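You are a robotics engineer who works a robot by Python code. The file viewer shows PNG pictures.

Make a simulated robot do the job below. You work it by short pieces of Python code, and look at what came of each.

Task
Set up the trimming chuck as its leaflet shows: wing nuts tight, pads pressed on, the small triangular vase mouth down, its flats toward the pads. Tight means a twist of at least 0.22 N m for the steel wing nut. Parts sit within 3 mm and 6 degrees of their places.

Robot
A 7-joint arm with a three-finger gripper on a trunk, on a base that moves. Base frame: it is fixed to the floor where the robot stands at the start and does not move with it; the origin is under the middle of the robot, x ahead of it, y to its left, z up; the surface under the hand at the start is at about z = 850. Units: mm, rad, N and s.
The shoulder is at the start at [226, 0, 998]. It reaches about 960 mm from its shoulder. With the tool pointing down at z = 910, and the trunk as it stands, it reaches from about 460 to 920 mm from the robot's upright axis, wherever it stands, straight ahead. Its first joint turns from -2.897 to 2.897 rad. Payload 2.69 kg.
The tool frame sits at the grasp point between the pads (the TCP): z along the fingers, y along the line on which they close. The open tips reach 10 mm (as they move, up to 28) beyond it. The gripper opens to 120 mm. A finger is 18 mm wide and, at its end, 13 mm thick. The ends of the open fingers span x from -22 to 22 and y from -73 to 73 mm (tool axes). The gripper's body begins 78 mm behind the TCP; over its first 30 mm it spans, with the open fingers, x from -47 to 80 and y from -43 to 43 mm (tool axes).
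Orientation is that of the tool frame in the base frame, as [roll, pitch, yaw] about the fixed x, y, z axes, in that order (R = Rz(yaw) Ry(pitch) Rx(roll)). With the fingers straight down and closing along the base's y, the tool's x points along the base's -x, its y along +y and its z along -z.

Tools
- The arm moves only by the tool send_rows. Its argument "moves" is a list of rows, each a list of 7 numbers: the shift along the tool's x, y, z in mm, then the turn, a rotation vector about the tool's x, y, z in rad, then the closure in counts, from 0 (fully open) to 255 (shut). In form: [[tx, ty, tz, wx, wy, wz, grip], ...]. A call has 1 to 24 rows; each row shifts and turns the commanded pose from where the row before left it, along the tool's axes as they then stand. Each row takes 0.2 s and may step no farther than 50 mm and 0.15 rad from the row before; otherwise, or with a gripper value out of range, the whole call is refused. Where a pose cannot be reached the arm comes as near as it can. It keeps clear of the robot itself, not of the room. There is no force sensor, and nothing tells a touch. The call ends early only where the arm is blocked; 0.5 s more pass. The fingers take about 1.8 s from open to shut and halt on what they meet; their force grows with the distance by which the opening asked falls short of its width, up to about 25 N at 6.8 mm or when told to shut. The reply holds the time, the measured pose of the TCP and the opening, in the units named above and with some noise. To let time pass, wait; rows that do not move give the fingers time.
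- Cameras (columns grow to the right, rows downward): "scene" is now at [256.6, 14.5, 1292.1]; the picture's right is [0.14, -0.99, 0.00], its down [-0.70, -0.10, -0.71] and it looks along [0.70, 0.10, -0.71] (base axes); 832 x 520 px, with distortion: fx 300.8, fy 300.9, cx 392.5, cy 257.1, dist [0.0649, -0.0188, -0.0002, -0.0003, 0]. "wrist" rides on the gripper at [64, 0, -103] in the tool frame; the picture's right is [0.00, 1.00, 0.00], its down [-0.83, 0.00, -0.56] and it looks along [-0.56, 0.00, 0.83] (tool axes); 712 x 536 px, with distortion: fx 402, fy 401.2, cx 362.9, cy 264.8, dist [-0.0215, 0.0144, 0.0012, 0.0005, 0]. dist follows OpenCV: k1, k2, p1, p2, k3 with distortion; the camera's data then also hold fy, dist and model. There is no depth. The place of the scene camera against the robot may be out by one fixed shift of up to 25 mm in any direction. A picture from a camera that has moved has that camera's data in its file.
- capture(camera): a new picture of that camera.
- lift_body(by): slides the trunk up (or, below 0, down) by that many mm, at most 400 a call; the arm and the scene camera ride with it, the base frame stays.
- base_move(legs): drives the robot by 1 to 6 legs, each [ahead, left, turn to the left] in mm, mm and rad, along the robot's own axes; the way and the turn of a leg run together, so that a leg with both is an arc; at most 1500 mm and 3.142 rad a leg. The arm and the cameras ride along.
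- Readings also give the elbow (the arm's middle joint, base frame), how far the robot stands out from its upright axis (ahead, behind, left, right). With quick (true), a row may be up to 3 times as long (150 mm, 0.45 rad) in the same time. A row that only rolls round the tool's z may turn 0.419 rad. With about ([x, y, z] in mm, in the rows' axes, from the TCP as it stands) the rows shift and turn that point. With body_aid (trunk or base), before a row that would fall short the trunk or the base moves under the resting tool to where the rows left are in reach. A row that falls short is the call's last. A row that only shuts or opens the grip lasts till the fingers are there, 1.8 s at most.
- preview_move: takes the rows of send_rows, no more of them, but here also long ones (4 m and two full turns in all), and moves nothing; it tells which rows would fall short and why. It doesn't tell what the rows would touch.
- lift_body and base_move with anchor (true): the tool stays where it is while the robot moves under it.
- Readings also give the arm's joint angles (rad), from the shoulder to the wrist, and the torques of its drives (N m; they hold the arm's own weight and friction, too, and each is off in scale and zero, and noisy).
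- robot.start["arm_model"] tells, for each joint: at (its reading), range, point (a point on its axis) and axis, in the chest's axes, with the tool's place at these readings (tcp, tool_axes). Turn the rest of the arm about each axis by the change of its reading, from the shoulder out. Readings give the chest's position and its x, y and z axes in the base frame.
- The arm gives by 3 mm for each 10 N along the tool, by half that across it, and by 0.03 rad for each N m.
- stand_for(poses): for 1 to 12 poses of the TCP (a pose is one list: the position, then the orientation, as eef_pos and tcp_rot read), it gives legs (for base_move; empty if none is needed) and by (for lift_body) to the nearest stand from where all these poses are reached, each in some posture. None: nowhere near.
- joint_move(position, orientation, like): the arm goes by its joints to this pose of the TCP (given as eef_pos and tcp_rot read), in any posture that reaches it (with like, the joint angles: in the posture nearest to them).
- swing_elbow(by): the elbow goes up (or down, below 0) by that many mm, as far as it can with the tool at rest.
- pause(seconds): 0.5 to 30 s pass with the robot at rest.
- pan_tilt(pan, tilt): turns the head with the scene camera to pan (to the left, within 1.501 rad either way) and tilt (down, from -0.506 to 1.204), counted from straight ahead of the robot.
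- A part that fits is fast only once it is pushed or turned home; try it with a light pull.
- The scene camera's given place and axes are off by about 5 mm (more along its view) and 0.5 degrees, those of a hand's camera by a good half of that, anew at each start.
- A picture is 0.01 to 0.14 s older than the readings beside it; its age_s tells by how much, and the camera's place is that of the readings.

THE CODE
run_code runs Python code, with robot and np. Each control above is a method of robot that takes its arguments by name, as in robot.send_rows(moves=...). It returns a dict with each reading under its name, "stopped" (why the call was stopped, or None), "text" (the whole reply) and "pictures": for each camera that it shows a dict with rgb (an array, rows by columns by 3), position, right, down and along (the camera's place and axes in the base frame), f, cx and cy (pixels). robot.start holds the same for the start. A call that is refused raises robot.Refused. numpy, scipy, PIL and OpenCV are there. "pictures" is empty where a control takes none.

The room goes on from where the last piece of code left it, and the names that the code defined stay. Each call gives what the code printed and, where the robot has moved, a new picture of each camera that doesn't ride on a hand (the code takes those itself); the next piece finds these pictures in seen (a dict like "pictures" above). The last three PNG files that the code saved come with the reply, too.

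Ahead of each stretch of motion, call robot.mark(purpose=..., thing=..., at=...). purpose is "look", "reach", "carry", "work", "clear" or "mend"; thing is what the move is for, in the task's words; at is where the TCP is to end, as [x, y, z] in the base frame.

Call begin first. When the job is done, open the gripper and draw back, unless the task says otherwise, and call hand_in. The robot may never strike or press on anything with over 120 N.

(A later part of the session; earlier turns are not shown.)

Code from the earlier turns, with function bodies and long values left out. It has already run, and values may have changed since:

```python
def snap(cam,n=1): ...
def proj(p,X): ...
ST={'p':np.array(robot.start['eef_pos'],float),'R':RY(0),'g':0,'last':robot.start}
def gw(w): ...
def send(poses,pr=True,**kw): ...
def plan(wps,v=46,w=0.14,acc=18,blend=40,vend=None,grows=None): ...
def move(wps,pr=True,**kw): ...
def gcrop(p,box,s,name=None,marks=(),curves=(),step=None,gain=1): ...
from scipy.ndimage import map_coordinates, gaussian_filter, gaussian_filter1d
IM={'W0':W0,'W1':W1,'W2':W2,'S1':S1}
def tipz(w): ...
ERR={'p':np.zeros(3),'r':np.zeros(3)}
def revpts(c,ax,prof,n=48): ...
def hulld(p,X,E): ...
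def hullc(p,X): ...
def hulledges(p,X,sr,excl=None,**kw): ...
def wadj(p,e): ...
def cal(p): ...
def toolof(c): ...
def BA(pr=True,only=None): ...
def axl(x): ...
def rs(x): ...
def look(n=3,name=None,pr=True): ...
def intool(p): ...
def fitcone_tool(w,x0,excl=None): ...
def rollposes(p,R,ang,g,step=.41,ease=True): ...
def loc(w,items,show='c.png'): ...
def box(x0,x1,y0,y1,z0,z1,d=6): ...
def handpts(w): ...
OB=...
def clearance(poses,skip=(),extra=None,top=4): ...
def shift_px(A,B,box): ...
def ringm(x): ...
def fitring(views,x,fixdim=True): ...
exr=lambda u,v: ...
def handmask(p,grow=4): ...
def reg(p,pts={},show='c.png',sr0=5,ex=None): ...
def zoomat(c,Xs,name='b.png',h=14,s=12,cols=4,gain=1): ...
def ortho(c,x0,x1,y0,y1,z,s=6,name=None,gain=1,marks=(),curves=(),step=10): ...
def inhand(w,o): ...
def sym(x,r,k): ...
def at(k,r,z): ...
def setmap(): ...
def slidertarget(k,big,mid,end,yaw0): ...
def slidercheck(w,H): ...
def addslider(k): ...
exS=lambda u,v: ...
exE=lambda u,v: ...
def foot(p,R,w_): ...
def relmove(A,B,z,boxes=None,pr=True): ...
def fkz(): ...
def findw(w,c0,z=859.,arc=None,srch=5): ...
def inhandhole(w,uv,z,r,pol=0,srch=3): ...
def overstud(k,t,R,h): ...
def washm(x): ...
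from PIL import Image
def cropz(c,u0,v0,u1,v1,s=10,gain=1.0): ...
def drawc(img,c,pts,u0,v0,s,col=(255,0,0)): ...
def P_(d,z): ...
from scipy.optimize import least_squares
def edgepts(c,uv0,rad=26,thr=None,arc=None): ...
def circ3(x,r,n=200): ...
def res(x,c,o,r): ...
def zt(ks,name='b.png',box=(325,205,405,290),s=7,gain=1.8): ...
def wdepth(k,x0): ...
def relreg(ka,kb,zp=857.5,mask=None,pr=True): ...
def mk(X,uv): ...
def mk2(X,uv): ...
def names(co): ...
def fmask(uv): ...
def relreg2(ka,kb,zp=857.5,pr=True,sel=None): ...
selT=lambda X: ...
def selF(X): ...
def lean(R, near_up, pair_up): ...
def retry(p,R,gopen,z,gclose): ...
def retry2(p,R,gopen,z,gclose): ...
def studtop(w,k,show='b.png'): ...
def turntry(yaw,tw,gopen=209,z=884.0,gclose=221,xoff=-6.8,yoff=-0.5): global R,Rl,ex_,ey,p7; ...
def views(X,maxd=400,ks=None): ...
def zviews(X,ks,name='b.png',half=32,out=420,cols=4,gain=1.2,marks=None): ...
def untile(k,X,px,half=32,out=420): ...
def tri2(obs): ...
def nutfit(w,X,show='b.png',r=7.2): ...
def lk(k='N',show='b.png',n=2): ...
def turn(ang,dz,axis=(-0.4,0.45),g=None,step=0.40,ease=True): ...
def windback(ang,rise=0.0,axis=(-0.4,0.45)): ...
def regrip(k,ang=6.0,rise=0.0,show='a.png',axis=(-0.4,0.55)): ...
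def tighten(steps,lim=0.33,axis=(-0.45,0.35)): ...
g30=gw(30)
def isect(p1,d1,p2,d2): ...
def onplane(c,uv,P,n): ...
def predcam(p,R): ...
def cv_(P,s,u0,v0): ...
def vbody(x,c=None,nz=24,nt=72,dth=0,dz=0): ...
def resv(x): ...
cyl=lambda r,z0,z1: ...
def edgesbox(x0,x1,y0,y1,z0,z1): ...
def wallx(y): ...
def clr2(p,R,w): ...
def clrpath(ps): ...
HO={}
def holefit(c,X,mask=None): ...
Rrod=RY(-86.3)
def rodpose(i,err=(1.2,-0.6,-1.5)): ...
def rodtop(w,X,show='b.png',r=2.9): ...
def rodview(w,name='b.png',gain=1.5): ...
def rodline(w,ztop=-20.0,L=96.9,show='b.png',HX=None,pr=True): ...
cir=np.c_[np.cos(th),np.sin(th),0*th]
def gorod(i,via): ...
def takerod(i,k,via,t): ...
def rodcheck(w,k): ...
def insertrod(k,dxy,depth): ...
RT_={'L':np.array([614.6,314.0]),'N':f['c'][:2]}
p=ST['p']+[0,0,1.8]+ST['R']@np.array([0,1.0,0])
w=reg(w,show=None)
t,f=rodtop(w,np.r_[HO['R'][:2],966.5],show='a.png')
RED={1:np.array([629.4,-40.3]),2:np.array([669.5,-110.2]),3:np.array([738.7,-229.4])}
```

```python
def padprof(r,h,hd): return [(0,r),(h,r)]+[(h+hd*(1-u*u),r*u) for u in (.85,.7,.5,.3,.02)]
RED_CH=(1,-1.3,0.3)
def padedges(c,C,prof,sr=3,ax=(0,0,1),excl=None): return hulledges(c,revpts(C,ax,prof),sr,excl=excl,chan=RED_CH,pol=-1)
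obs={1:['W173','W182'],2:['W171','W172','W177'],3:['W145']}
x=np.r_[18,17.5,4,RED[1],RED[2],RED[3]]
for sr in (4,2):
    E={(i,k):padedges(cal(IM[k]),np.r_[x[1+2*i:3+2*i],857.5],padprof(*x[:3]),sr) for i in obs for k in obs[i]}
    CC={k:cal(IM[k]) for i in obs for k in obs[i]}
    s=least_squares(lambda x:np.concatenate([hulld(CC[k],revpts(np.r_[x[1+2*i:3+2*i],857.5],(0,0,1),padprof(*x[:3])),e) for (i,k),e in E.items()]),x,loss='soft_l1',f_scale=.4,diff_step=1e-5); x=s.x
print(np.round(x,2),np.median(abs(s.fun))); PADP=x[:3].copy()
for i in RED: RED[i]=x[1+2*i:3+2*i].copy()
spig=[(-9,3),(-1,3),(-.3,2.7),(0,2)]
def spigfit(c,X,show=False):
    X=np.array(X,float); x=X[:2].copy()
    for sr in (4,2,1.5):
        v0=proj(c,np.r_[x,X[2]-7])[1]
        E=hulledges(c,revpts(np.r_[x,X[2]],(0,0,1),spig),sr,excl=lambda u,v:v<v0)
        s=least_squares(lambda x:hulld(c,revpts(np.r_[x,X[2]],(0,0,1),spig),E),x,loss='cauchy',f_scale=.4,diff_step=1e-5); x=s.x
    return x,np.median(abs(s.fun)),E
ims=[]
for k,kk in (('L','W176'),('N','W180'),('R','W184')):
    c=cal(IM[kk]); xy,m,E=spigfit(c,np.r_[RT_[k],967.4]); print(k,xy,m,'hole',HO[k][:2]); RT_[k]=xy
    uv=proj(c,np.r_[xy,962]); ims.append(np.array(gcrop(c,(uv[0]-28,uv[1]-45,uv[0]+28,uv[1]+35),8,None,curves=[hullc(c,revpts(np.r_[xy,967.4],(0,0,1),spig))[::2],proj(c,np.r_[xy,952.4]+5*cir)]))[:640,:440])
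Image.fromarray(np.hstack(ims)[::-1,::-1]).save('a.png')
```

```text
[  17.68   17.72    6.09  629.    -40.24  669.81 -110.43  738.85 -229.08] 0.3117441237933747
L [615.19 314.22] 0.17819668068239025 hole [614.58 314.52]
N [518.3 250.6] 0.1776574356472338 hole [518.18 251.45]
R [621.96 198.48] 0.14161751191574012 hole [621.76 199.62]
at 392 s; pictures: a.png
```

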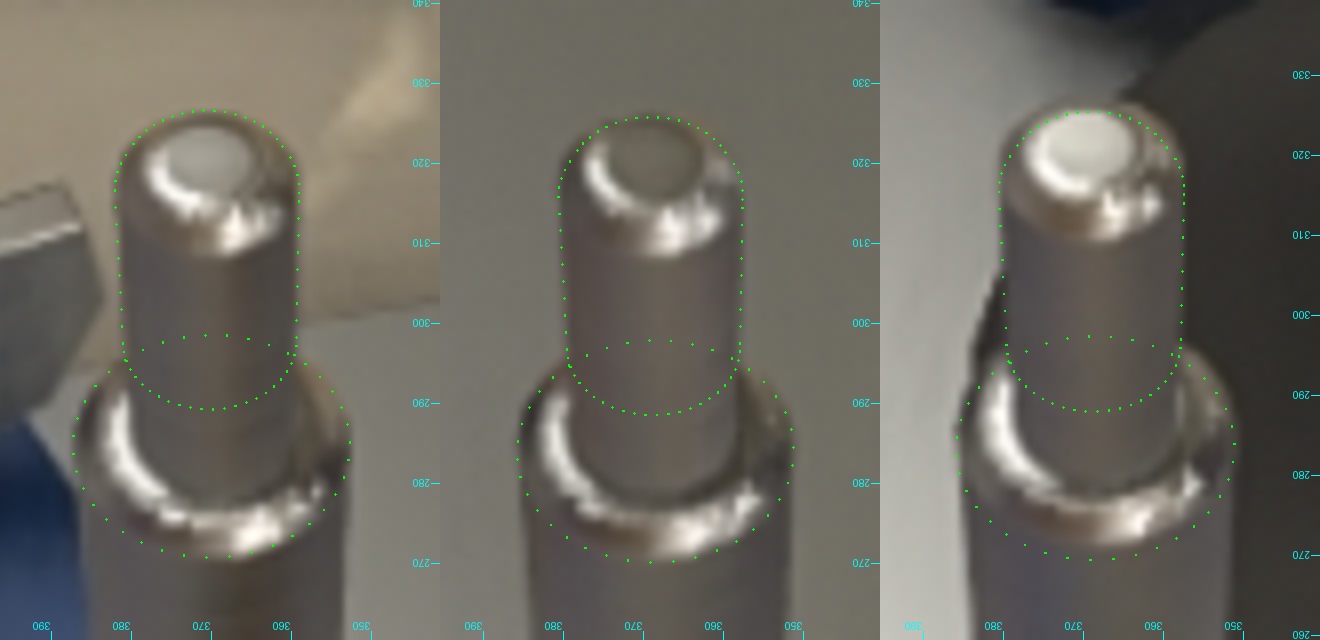

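```python
RT_={'L':np.array([615.1,314.6]),'N':np.array([518.3,251.1]),'R':np.array([621.9,199.1])}
g54=gw(54); PP=padprof(*PADP)
for i in RED: OB['red%d'%i]=(RED[i][0],RED[i][1],17.7,881)
def padfit(w,C,show='b.png',free=False):
    M=handmask(IM[w['id']]); C=np.array(C,float); x=C[:2].copy()
    ex=lambda u,v:M[np.clip(v.astype(int),0,535),np.clip(u.astype(int),0,711)]
    for sr in (6,3,2):
        E=padedges(w,np.r_[x,C[2]],PP,sr,excl=ex if not free else None)
        s=least_squares(lambda x:hulld(w,revpts(np.r_[x,C[2]],(0,0,1),PP),E),x,loss='cauchy',f_scale=.5,diff_step=1e-5); x=s.x
    tp,tR=toolof(w); t=(np.r_[x,C[2]]-tp)@tR; print('pad',np.round(x,2),'med',round(np.median(abs(s.fun)),2),'n',len(E),'bottom in tool',np.round(t,2))
    if show:
        uv=proj(w,np.r_[x,C[2]+10]); im=gcrop(w,(uv[0]-110,uv[1]-100,uv[0]+110,uv[1]+100),4,None,curves=[hullc(w,revpts(np.r_[x,C[2]],(0,0,1),PP))[::3]],gain=1.2); im.rotate(180).save(show)
    return t,x
def gopad(i,via,rise=85):
    p0_=ST['p'].copy(); gp=np.r_[RED[i],888.7]-Rrod@np.array([0,0.4,0])-[1.0,-0.3,-4.5]
    wps=[(p0_+[0,0,rise],ST['R'],max(ST['g']-20,g54))]+[(v,Rrod,g54) for v in via]+[(gp+[0,0,65],Rrod,g54),(gp,Rrod,g54)]
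    ps=plan(wps,vend=8,blend=30); clearance(ps,skip=('vase','vasetop','tray'),top=4); clrpath(ps)
    robot.mark(purpose='reach',thing='red pad %d'%i,at=list(np.round(gp,1)))
    send(ps); w=look(3,None); t,x=padfit(w,np.r_[RED[i],857.5]); return t
t=gopad(1,[(626,90,1020)])
```

```text
clear: [('red1', 8.0), ('rodR', 8.7), ('green', 27.2), ('studR', 29.9)]
vase 55.8 wall 272.3
t 394.8 p [628.3 -41.5 888.9] err [ 0.7  -1.53 -4.3 ] rot err deg [ 0.1   0.16 -0.08] w 53.6 g 140 
   q [0.873, 1.78, -1.34, 2.094, -1.271, 1.662, -0.375] tq [-0.08, 12.98, 9.41, -3.18, -0.13, -0.07, 0.09] stop None
W185 tool [628.72 -41.32 888.46] err [ 1.12 -1.35 -4.74] rot [ 0.07  0.12 -0.07]
pad [629.7  -40.83] med 0.19 n 200 bottom in tool [ 0.38  1.07 30.95]
at 395 s; pictures: scene, b.png
```

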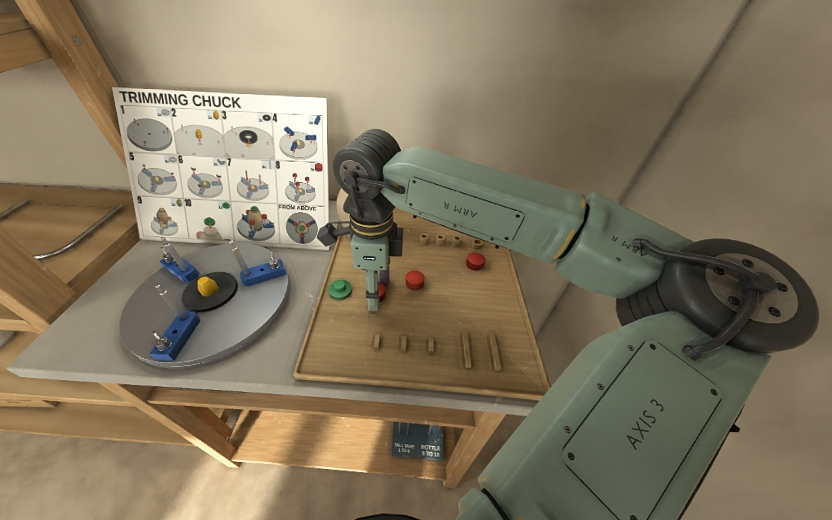

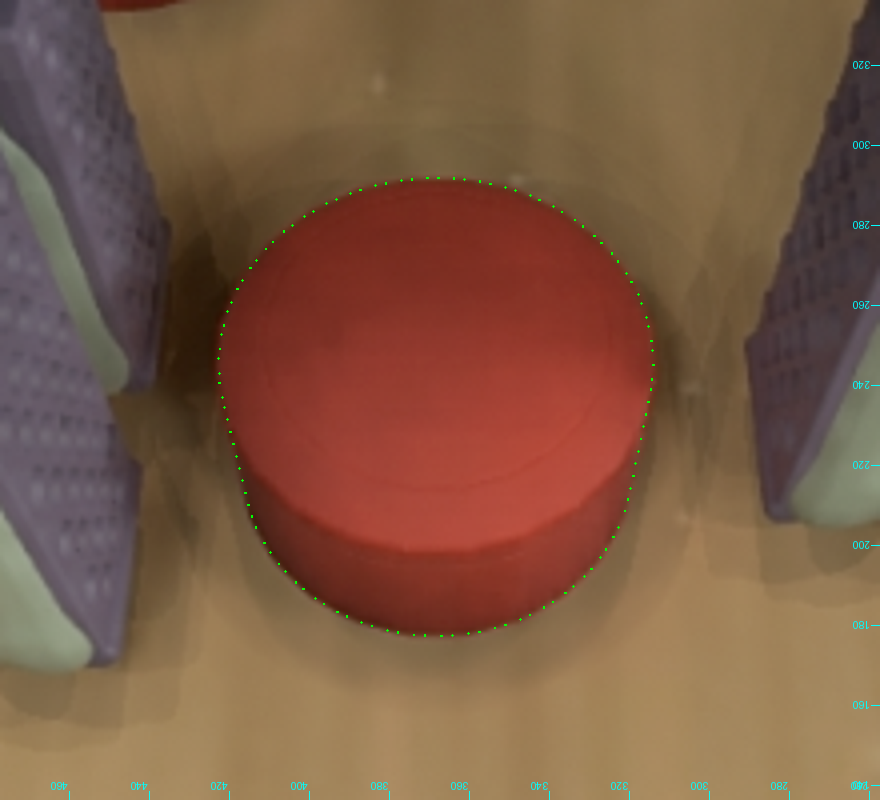

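```python
def takepad(i,k,via,t):
    p=ST['p']+ST['R']@np.array([np.clip(t[0],-1.5,1.5),np.clip(t[1]-0.35,-1.5,1.5),0])
    send([(p,ST['R'],gw(44)),(p,ST['R'],255)])
    assert 31<ST['last']['gripper_width']<37
    w=look(2,None); tt,_=padfit(w,np.r_[RED[i],857.5],show=None,free=True)
    del OB['red%d'%i]
    p0_=ST['p'].copy(); hv=np.r_[RT_[k],967.8+8]-Rrod@tt-np.array([1.1,-0.3,-4.2])
    wps=[(p0_+[0,0,70],Rrod,255)]+[(v,Rrod,255) for v in via]+[(hv+[0,0,30],Rrod,255),(hv,Rrod,255)]
    ps=plan(wps,acc=14,vend=8,blend=35); clearance(ps,skip=('vase','vasetop','tray'),extra=cyl(18,7,32),top=5); clrpath(ps)
    robot.mark(purpose='carry',thing='red pad %d'%i,at=list(np.round(np.r_[RT_[k],984.5],1)))
    send(ps); w=look(3,'a.png'); w=reg(w,show=None); tp,tR=toolof(w)
    t2,_=padfit(w,tp+tR@tt,free=True); print('rod tip in tool',(np.r_[RT_[k],967.8]-tp)@tR); return w,t2
w,tpad=takepad(1,'L',[(622,110,1040)],t)
```

```text
t 396.0 p [628.8 -41.3 889. ] err [ 0.51 -1.76 -4.2 ] rot err deg [ 0.1   0.16 -0.08] w 35.4 g 255 
   q [0.871, 1.78, -1.34, 2.093, -1.272, 1.662, -0.375] tq [0.12, 12.93, 9.67, -3.28, -0.03, -0.09, 0.05] stop None
W186 tool [629.23 -41.15 888.54] err [ 0.94 -1.6  -4.66] rot [ 0.08  0.11 -0.07]
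pad [629.22 -40.88] med 0.22 n 200 bottom in tool [ 0.22  0.06 31.04]
clear: [('rodL', 16.8), ('green', 23.2), ('red2', 39.0), ('rodR', 41.4), ('studL', 71.1)]
vase 69.7 wall 274.8
t 399.3 p [ 615.   312.2 1008. ] err [ 1.04 -2.48 -3.04] rot err deg [ 0.1   0.16 -0.08] w 35.4 g 255 
   q [-0.185, 1.995, -1.47, 1.229, -1.192, 1.796, -0.157] tq [-0.45, 19.33, 8.96, -3.95, 0.03, -0.03, -0.03] stop None
W187 tool [ 615.    312.49 1007.72] err [ 1.05 -2.19 -3.33] rot [ 0.11  0.12 -0.07]
reg W187 adj [-0.27  0.69 -0.16] [ 0.03  0.02 -0.01] n 127 med px 0.24 pts [] 
  tool [ 614.74  313.18 1007.56] err [ 0.78 -1.5  -3.48] [ 0.13  0.14 -0.08]
pad [614.61 313.42] med 0.3 n 196 bottom in tool [ 0.17 -0.04 31.04]
rod tip in tool [ 1.29  0.55 39.76]
at 399 s; pictures: scene, a.png, b.png
```

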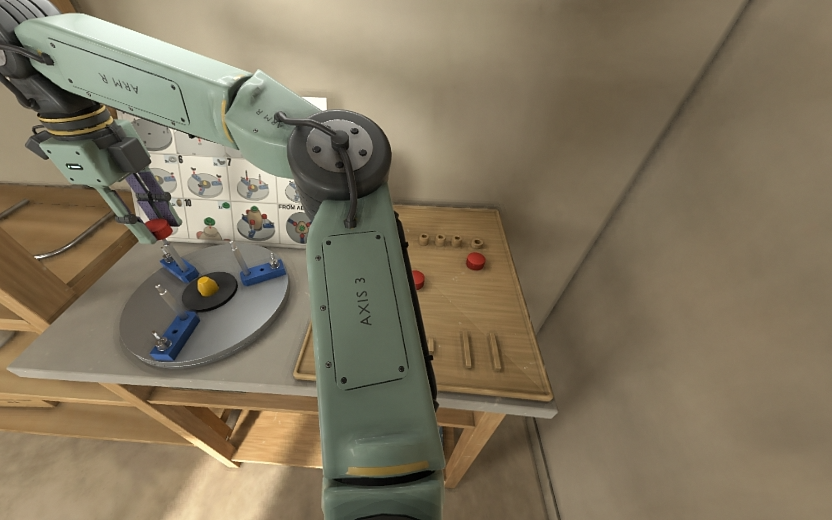

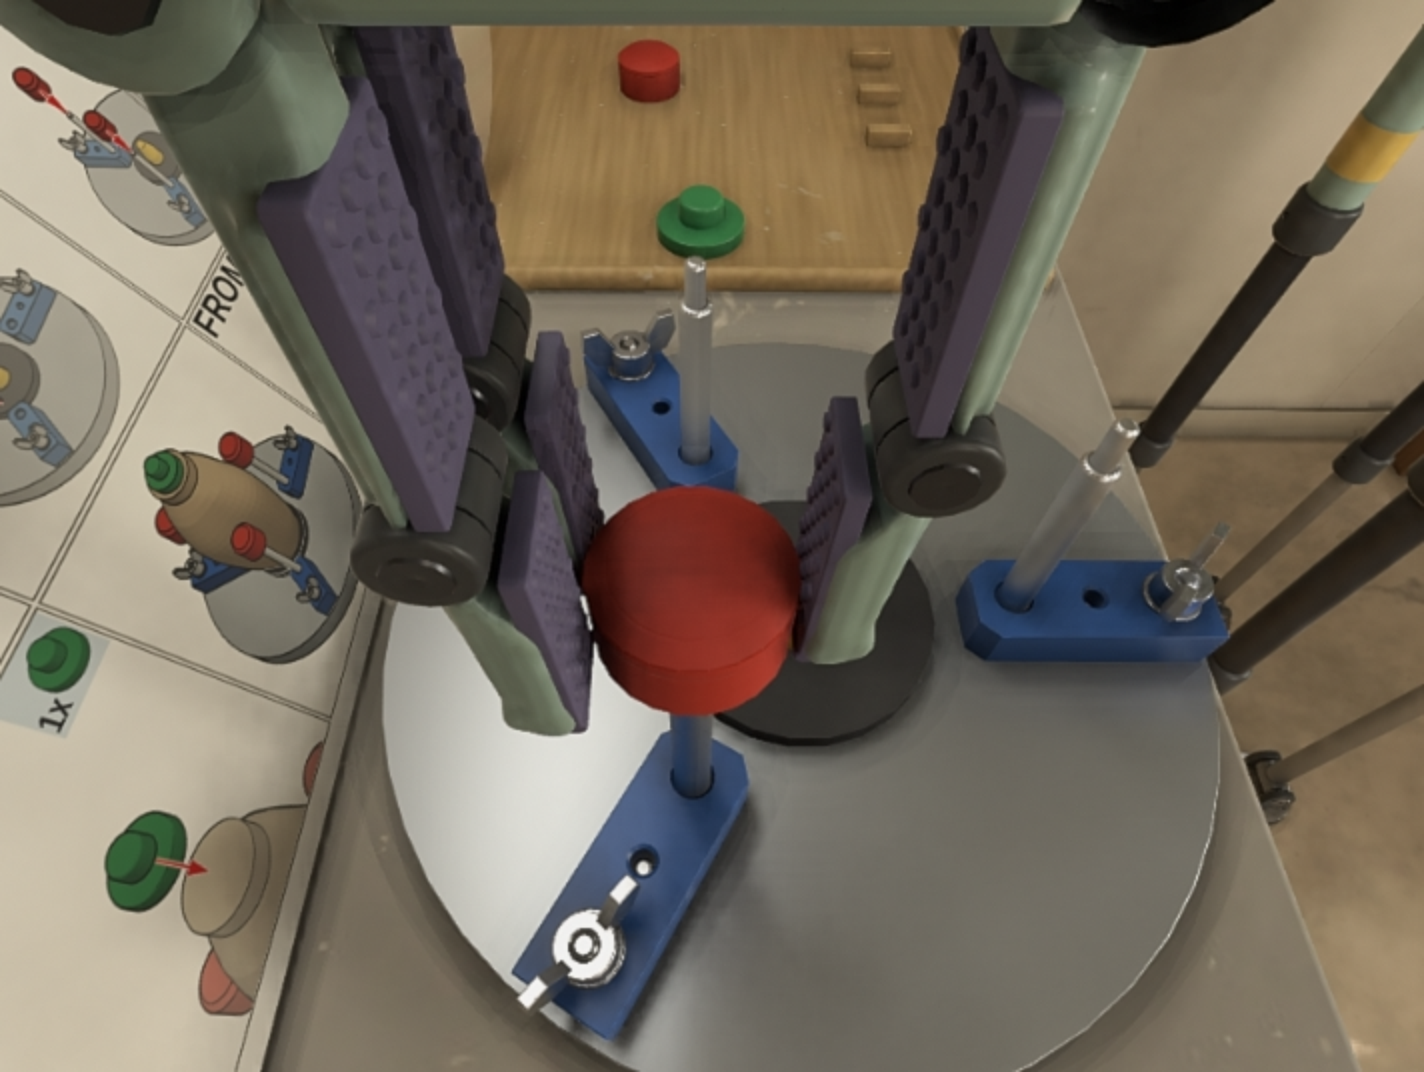

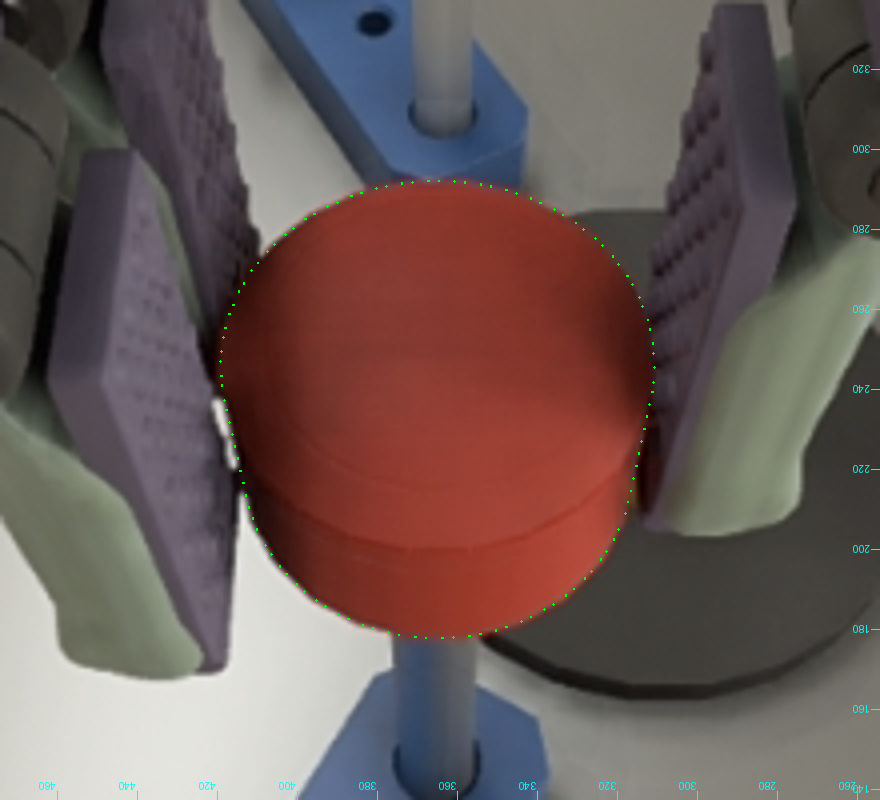

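```python
def padstat(k,show='b.png'):
    w=look(2,None,pr=False); w=reg(w,show=None); tp,tR=toolof(w); t2,_=padfit(w,tp+tR@tpad,free=True,show=show)
    print('rod tip in tool',np.round((np.r_[RT_[k],967.8]-tp)@tR,2),'pad bottom z',round((tp+tR@tpad)[2],2),'zerr',round(ERR['p'][2],2)); return w
p=ST['p']+ST['R']@np.array([1.1,0.6,0])
move([(p-[0,0,4],ST['R'],255),(p-[0,0,12.7],ST['R'],255)],v=5,acc=5,vend=2.5,blend=2)
w=padstat('L')
```

```text
t 400.4 p [617.1 315.6 995.3] err [ 2.61 -0.22 -3.04] rot err deg [ 0.1   0.27 -0.08] w 35.4 g 255 
   q [-0.182, 1.979, -1.48, 1.244, -1.203, 1.777, -0.152] tq [-0.39, 18.54, 8.81, -4.0, -0.09, -0.12, 0.01] stop None
reg W188 adj [ 0.02 -0.23  0.05] [-0.04  0.01  0.  ] n 131 med px 0.23 pts [] 
  tool [616.03 315.   995.27] err [ 1.54 -0.82 -3.07] [ 0.06  0.23 -0.05]
pad [615.88 315.21] med 0.3 n 196 bottom in tool [ 0.18 -0.02 31.04]
rod tip in tool [-0.37 -0.84 27.48] pad bottom z 964.23 zerr -3.07
at 400 s; pictures: scene, b.png
```

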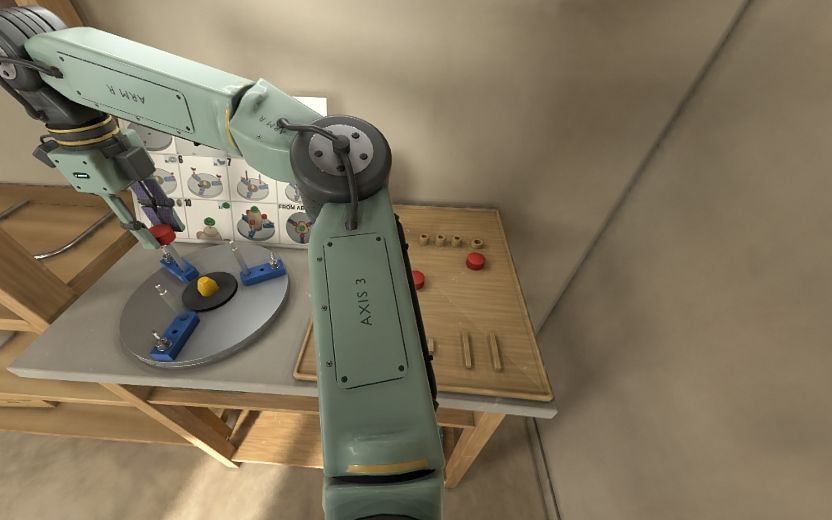

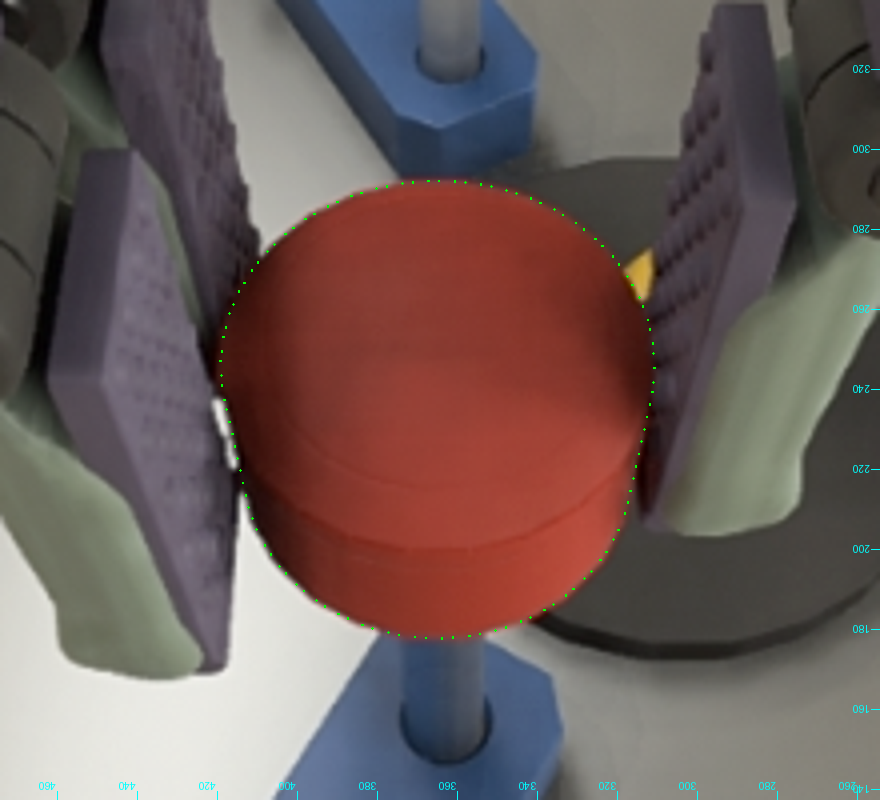

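```python
robot.mark(purpose='work',thing='red pad 1',at=[615,314.5,984.5])
p=ST['p']+ST['R']@np.array([-0.55,-0.9,0])
move([(p-[0,0,3],ST['R'],255),(p-[0,0,11.0],ST['R'],255)],v=3.5,acc=3.5,vend=2.5,blend=1)
w=padstat('L')
```

```text
t 401.5 p [614.3 314.5 986.6] err [ 0.68 -0.71 -0.74] rot err deg [ 0.12 -0.03 -0.08] w 35.4 g 255 
   q [-0.171, 1.969, -1.484, 1.272, -1.21, 1.761, -0.14] tq [-0.01, 17.03, 7.44, -2.45, 0.14, -0.19, 0.04] stop None
reg W189 adj [0.   0.02 0.04] [-0.03 -0.   -0.  ] n 128 med px 0.29 pts [] 
  tool [614.21 314.3  986.54] err [ 0.59 -0.91 -0.81] [ 0.1  -0.02 -0.01]
pad [614.16 314.55] med 0.3 n 197 bottom in tool [ 0.2  -0.05 31.04]
rod tip in tool [ 0.21  0.9  18.74] pad bottom z 955.49 zerr -0.81
at 401 s; pictures: scene, b.png
```

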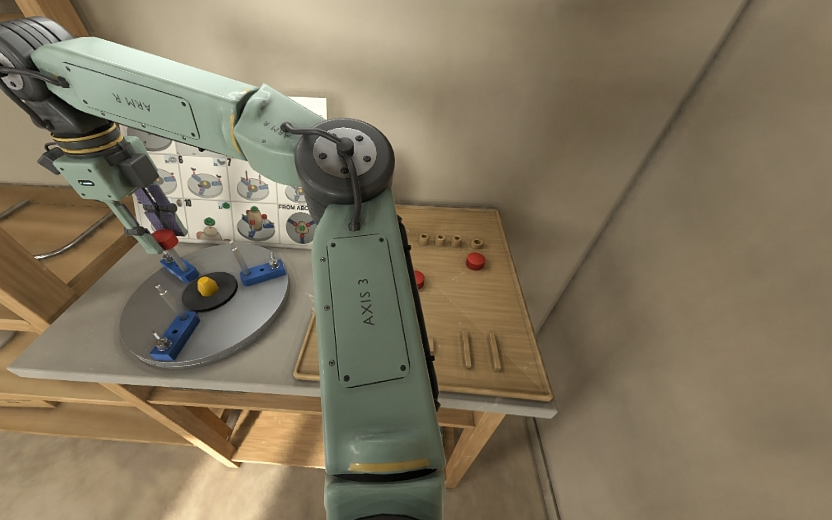

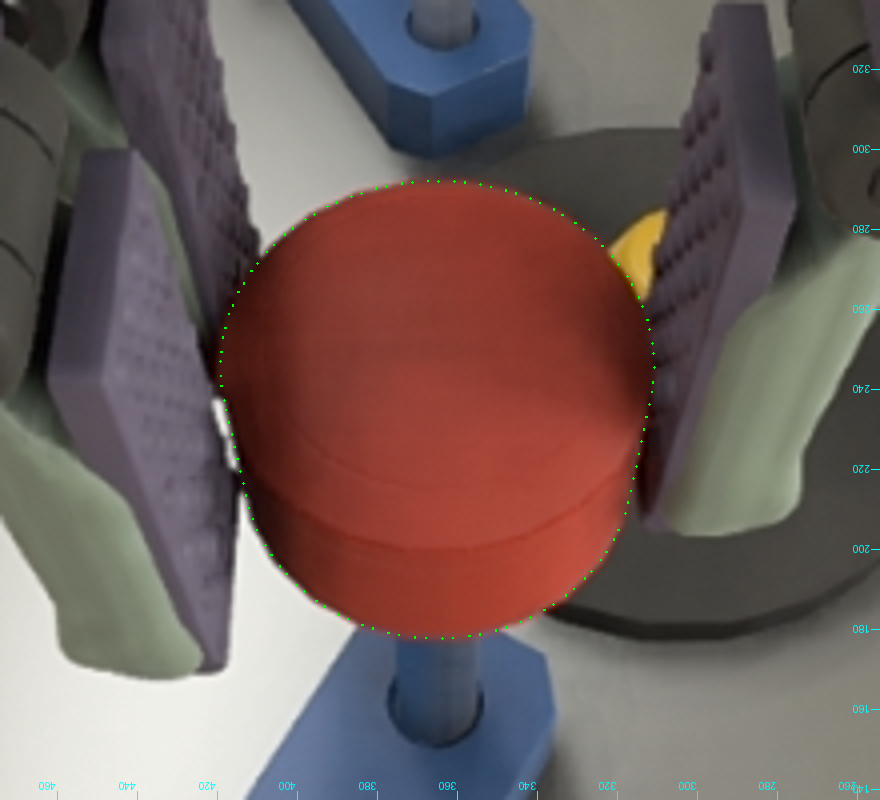

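```python
send([(ST['p']-[0,0,1.5],ST['R'],255),(ST['p']-[0,0,3.0],ST['R'],255)])
w=padstat('L')
```

```text
t 402.0 p [613.9 314.4 986.6] err [ 0.28 -0.81  2.26] rot err deg [ 0.3  -0.19  0.04] w 35.4 g 255 
   q [-0.171, 1.969, -1.484, 1.276, -1.211, 1.759, -0.138] tq [-0.53, 14.04, 5.64, -1.56, 0.37, -0.32, 0.06] stop None
reg W190 adj [-0.27 -0.07 -0.22] [-0.01  0.02 -0.01] n 129 med px 0.29 pts [] 
  tool [613.81 314.09 986.56] err [ 0.19 -1.12  2.22] [ 0.23 -0.17  0.05]
pad [613.82 314.4 ] med 0.21 n 196 bottom in tool [ 0.19 -0.07 31.04]
rod tip in tool [ 0.35  1.26 18.77] pad bottom z 955.52 zerr 2.22
at 402 s; pictures: scene, b.png
```

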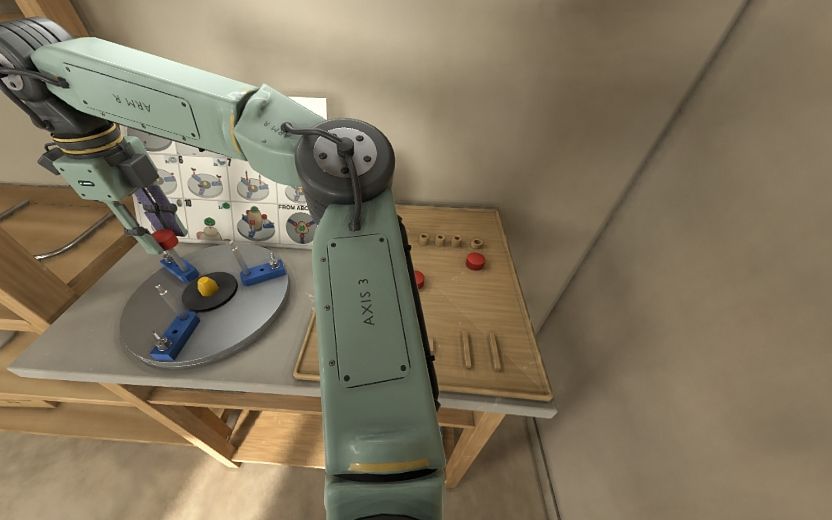

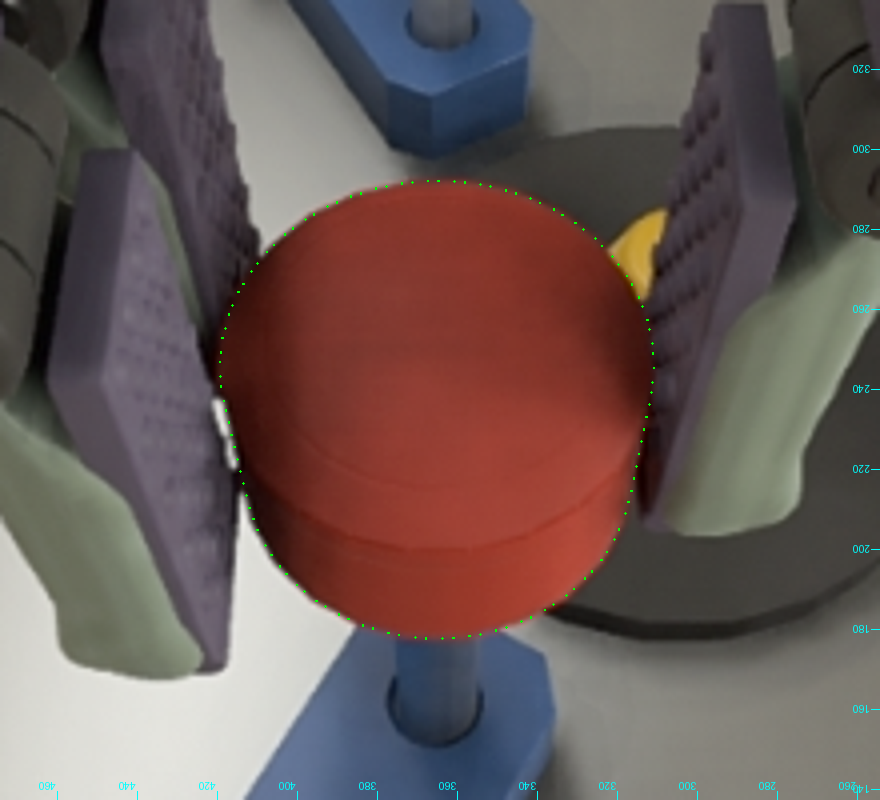

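```python
def rodprof(zs): return [(925,5),(zs-1,5),(zs-.3,4.7),(zs,4)]
ims=[]
for kk,X in (('W142',(793.9,-156.2)),('W142',(796.1,-191.9)),('W187',RT_['R']),('W187',RT_['N'])):
    c=cal(IM[kk]); zt_=954.4 if kk=='W142' else 967.5
    uv=proj(c,np.r_[X,zt_-8]); d=np.linalg.norm(c['position']-np.r_[X,zt_]); h=int(15*402/d); sc=int(400/h)
    cur=[hullc(c,revpts(np.r_[X,zt_],(0,0,1),spig[1:]))[::2],proj(c,np.r_[X,zt_-14]+3*cir)[::2],proj(c,np.r_[X,zt_-15]+5*cir)]
    ims.append(np.array(gcrop(c,(uv[0]-h,uv[1]-h,uv[0]+h,uv[1]+h),sc,None,curves=cur).resize((700,700)))[::-1,::-1])
Image.fromarray(np.vstack([np.hstack(ims[:2]),np.hstack(ims[2:])])).save('a.png')
```

```text
at 402 s; pictures: a.png
```

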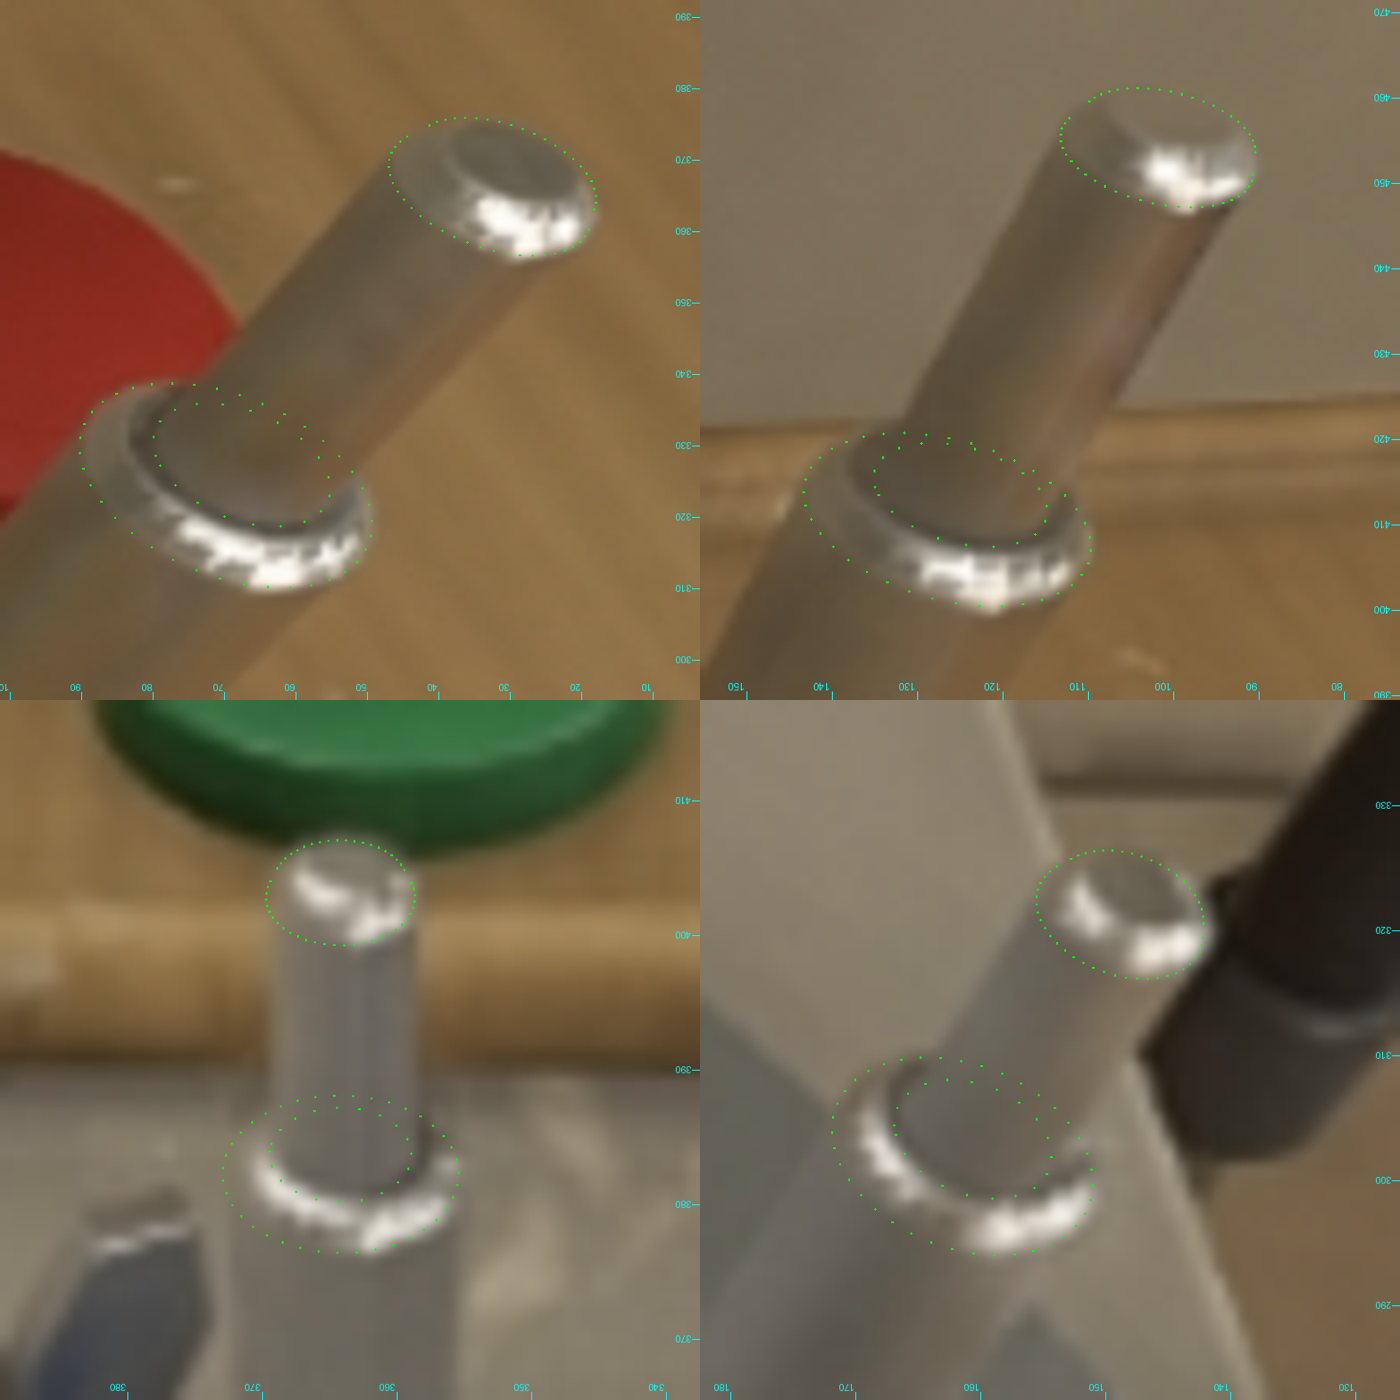

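```python
p=ST['p']+ST['R']@np.array([0.1,0.7,0])
send([(p-[0,0,1.5],ST['R'],255),(p-[0,0,3.0],ST['R'],255)])
w=padstat('L')
```

```text
t 402.5 p [614.1 314.7 986.5] err [-0.22 -0.65  5.16] rot err deg [ 0.23 -0.08  0.04] w 35.4 g 255 
   q [-0.175, 1.969, -1.487, 1.271, -1.211, 1.759, -0.14] tq [-0.02, 10.92, 3.95, -1.25, -0.01, -0.34, 0.03] stop None
reg W191 adj [-0.24 -0.13 -0.2 ] [-0.02 -0.   -0.  ] n 127 med px 0.25 pts [] 
  tool [614.07 314.24 986.48] err [-0.25 -1.11  5.14] [ 0.19 -0.12  0.05]
pad [614.05 314.54] med 0.29 n 197 bottom in tool [ 0.2  -0.07 31.04]
rod tip in tool [ 0.23  1.01 18.69] pad bottom z 955.44 zerr 5.14
at 403 s; pictures: scene, b.png
```

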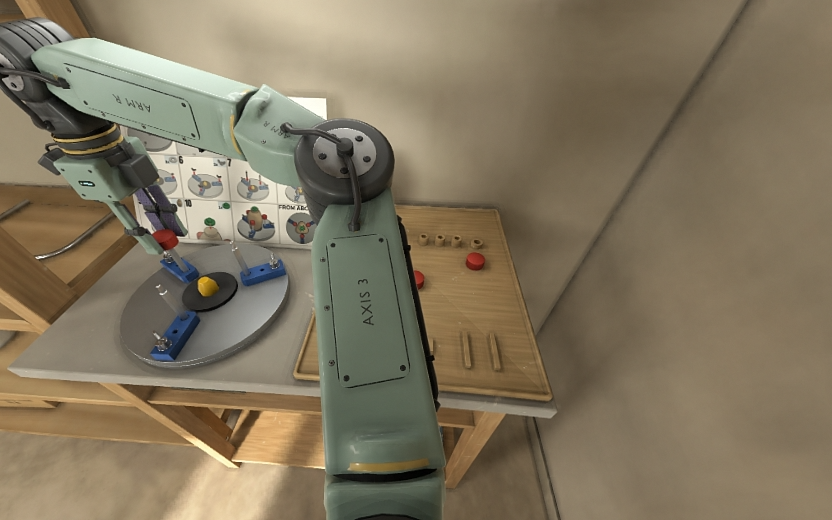

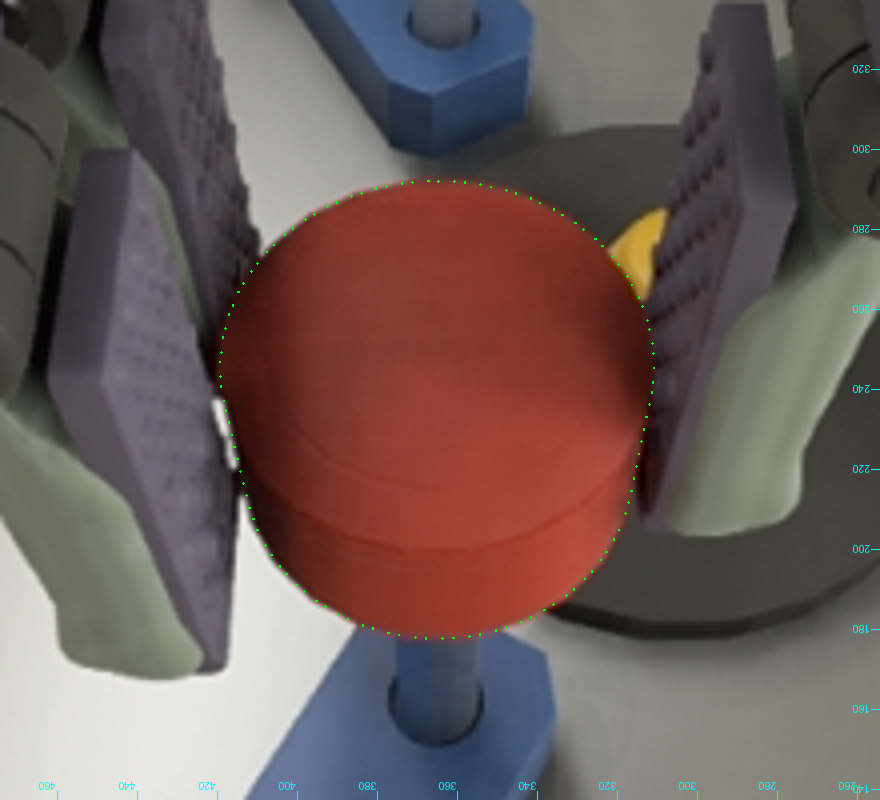

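```python
p=ST['p']+ST['R']@np.array([0.0,0.5,0])
send([(p-[0,0,2],ST['R'],255),(p-[0,0,3.8],ST['R'],255)])
w=padstat('L')
```

```text
t 403.3 p [614.4 314.4 986.4] err [-0.41 -0.99  8.86] rot err deg [ 0.41 -0.07  0.04] w 35.4 g 255 
   q [-0.171, 1.965, -1.485, 1.272, -1.213, 1.758, -0.141] tq [-0.77, 8.15, 1.33, -1.04, 0.06, -0.35, 0.04] stop None
reg W192 adj [-0.23 -0.26 -0.28] [-0.02 -0.01 -0.  ] n 126 med px 0.27 pts [] 
  tool [614.38 314.13 986.3 ] err [-0.43 -1.25  8.76] [ 0.32 -0.09  0.06]
pad [614.36 314.47] med 0.3 n 197 bottom in tool [ 0.17 -0.06 31.04]
rod tip in tool [ 0.32  0.71 18.51] pad bottom z 955.26 zerr 8.76
at 403 s; pictures: scene, b.png
```

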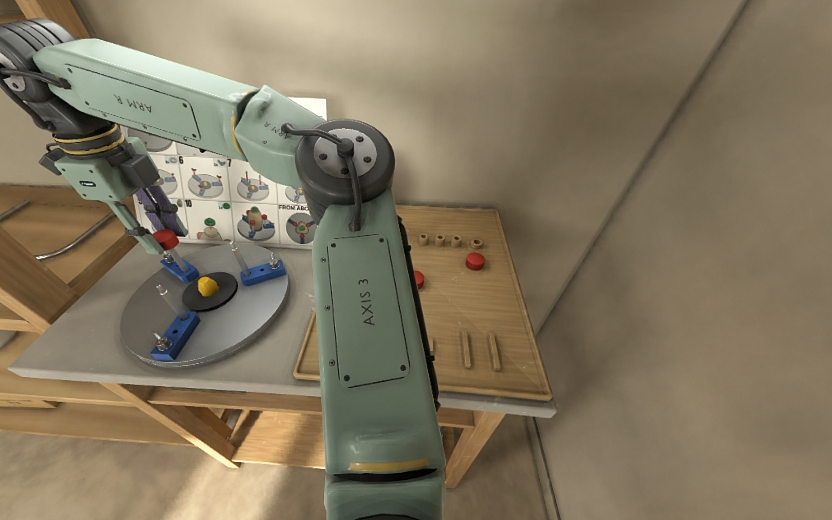

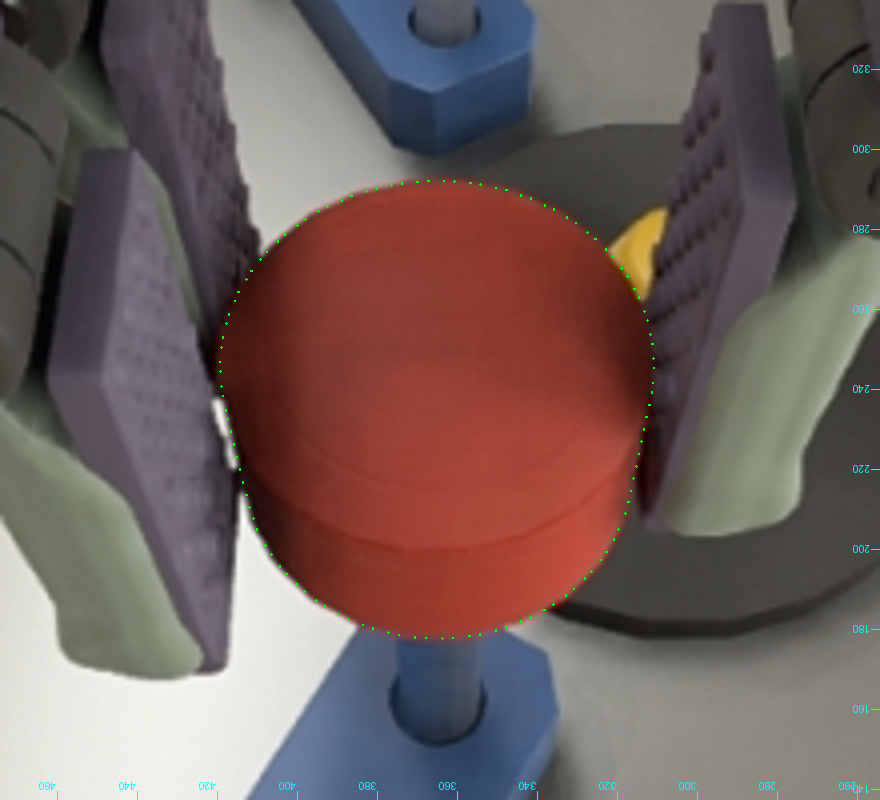

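```python
p=ST['p']+ST['R']@np.array([0.0,-1.0,0])
send([(p+[0,0,7],ST['R'],255),(p+[0,0,12.5],ST['R'],255),(p+[0,0,14.8],ST['R'],255)])
w=padstat('L')
```

```text
t 404.2 p [614.1 315.1 989.4] err [ 0.28 -0.22 -2.94] rot err deg [-0.06  0.09 -0.08] w 35.4 g 255 
   q [-0.175, 1.974, -1.482, 1.262, -1.206, 1.768, -0.143] tq [-0.65, 19.17, 9.27, -2.81, -0.04, -0.13, 0.04] stop None
reg W193 adj [ 0.31 -0.31  0.13] [-0.04  0.    0.01] n 127 med px 0.31 pts [] 
  tool [614.47 314.63 989.51] err [ 0.66 -0.69 -2.84] [-0.02  0.07  0.01]
pad [614.39 314.8 ] med 0.3 n 196 bottom in tool [ 0.18 -0.03 31.04]
rod tip in tool [-0.06  0.65 21.71] pad bottom z 958.46 zerr -2.84
at 404 s; pictures: scene, b.png
```

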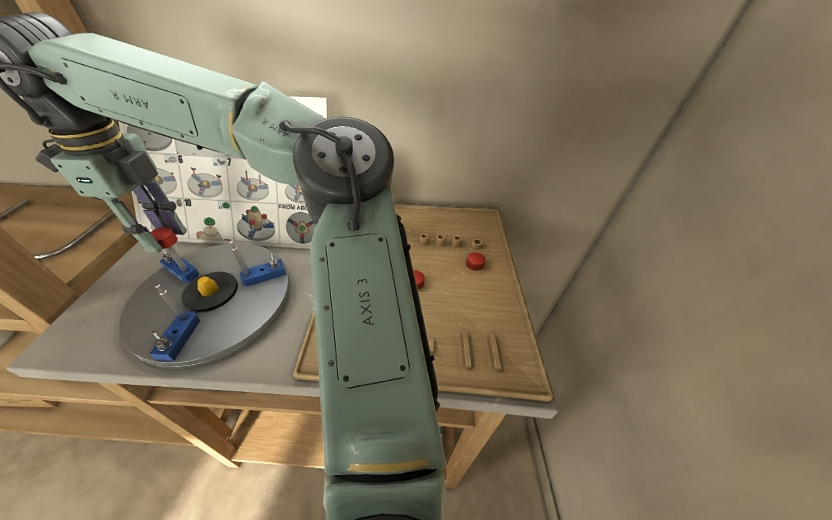

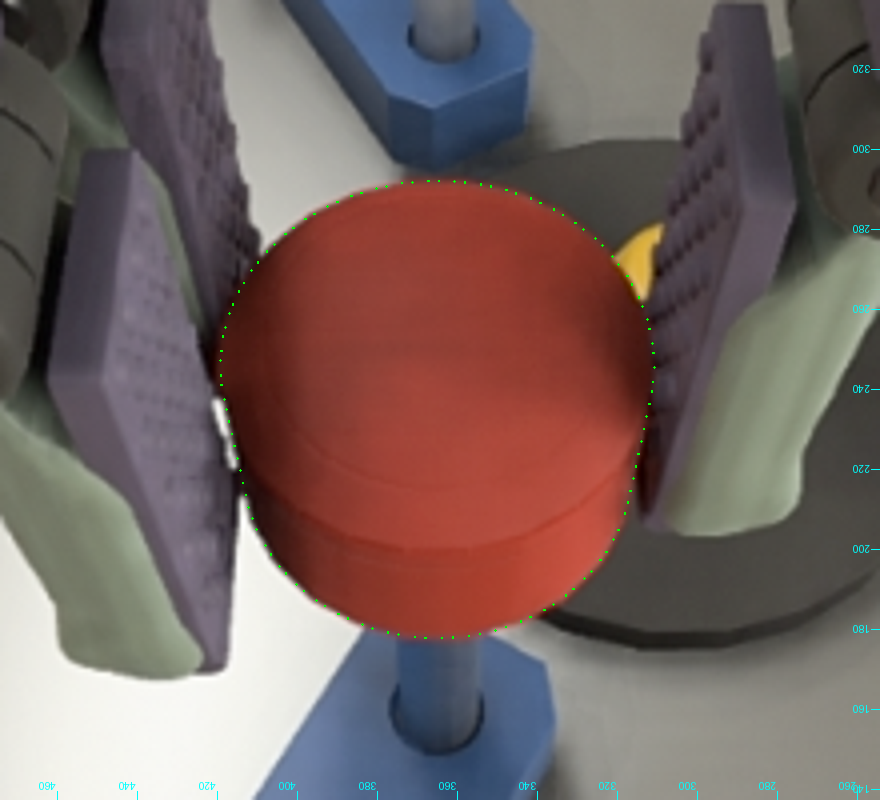

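```python
w=look(8,None,pr=False)
A=np.mean([IM[k]['rgb'].astype(float) for k in ('W190','W191','W192')],0); B=w['rgb'].astype(float)
def hp(I): 
    g=I.mean(2); return np.clip(128+14*(g-gaussian_filter(g,(4,0.01))),0,255)
ims=[np.array(Image.fromarray(a[140:185,345:385].astype(np.uint8)).resize((480,540),Image.BICUBIC).convert('RGB'))[::-1,::-1] for a in (np.clip(A*1.6,0,255),np.clip(B*1.6,0,255),hp(A),hp(B))]
Image.fromarray(np.vstack([np.hstack(ims[:2]),np.hstack(ims[2:])])).save('a.png')
s=snap('scene',6); s['id']='S10'; IM['S10']=s; gcrop(s,(140,215,200,285),14,'b.png',gain=1.1)
```

```text
at 404 s; pictures: a.png, b.png
```

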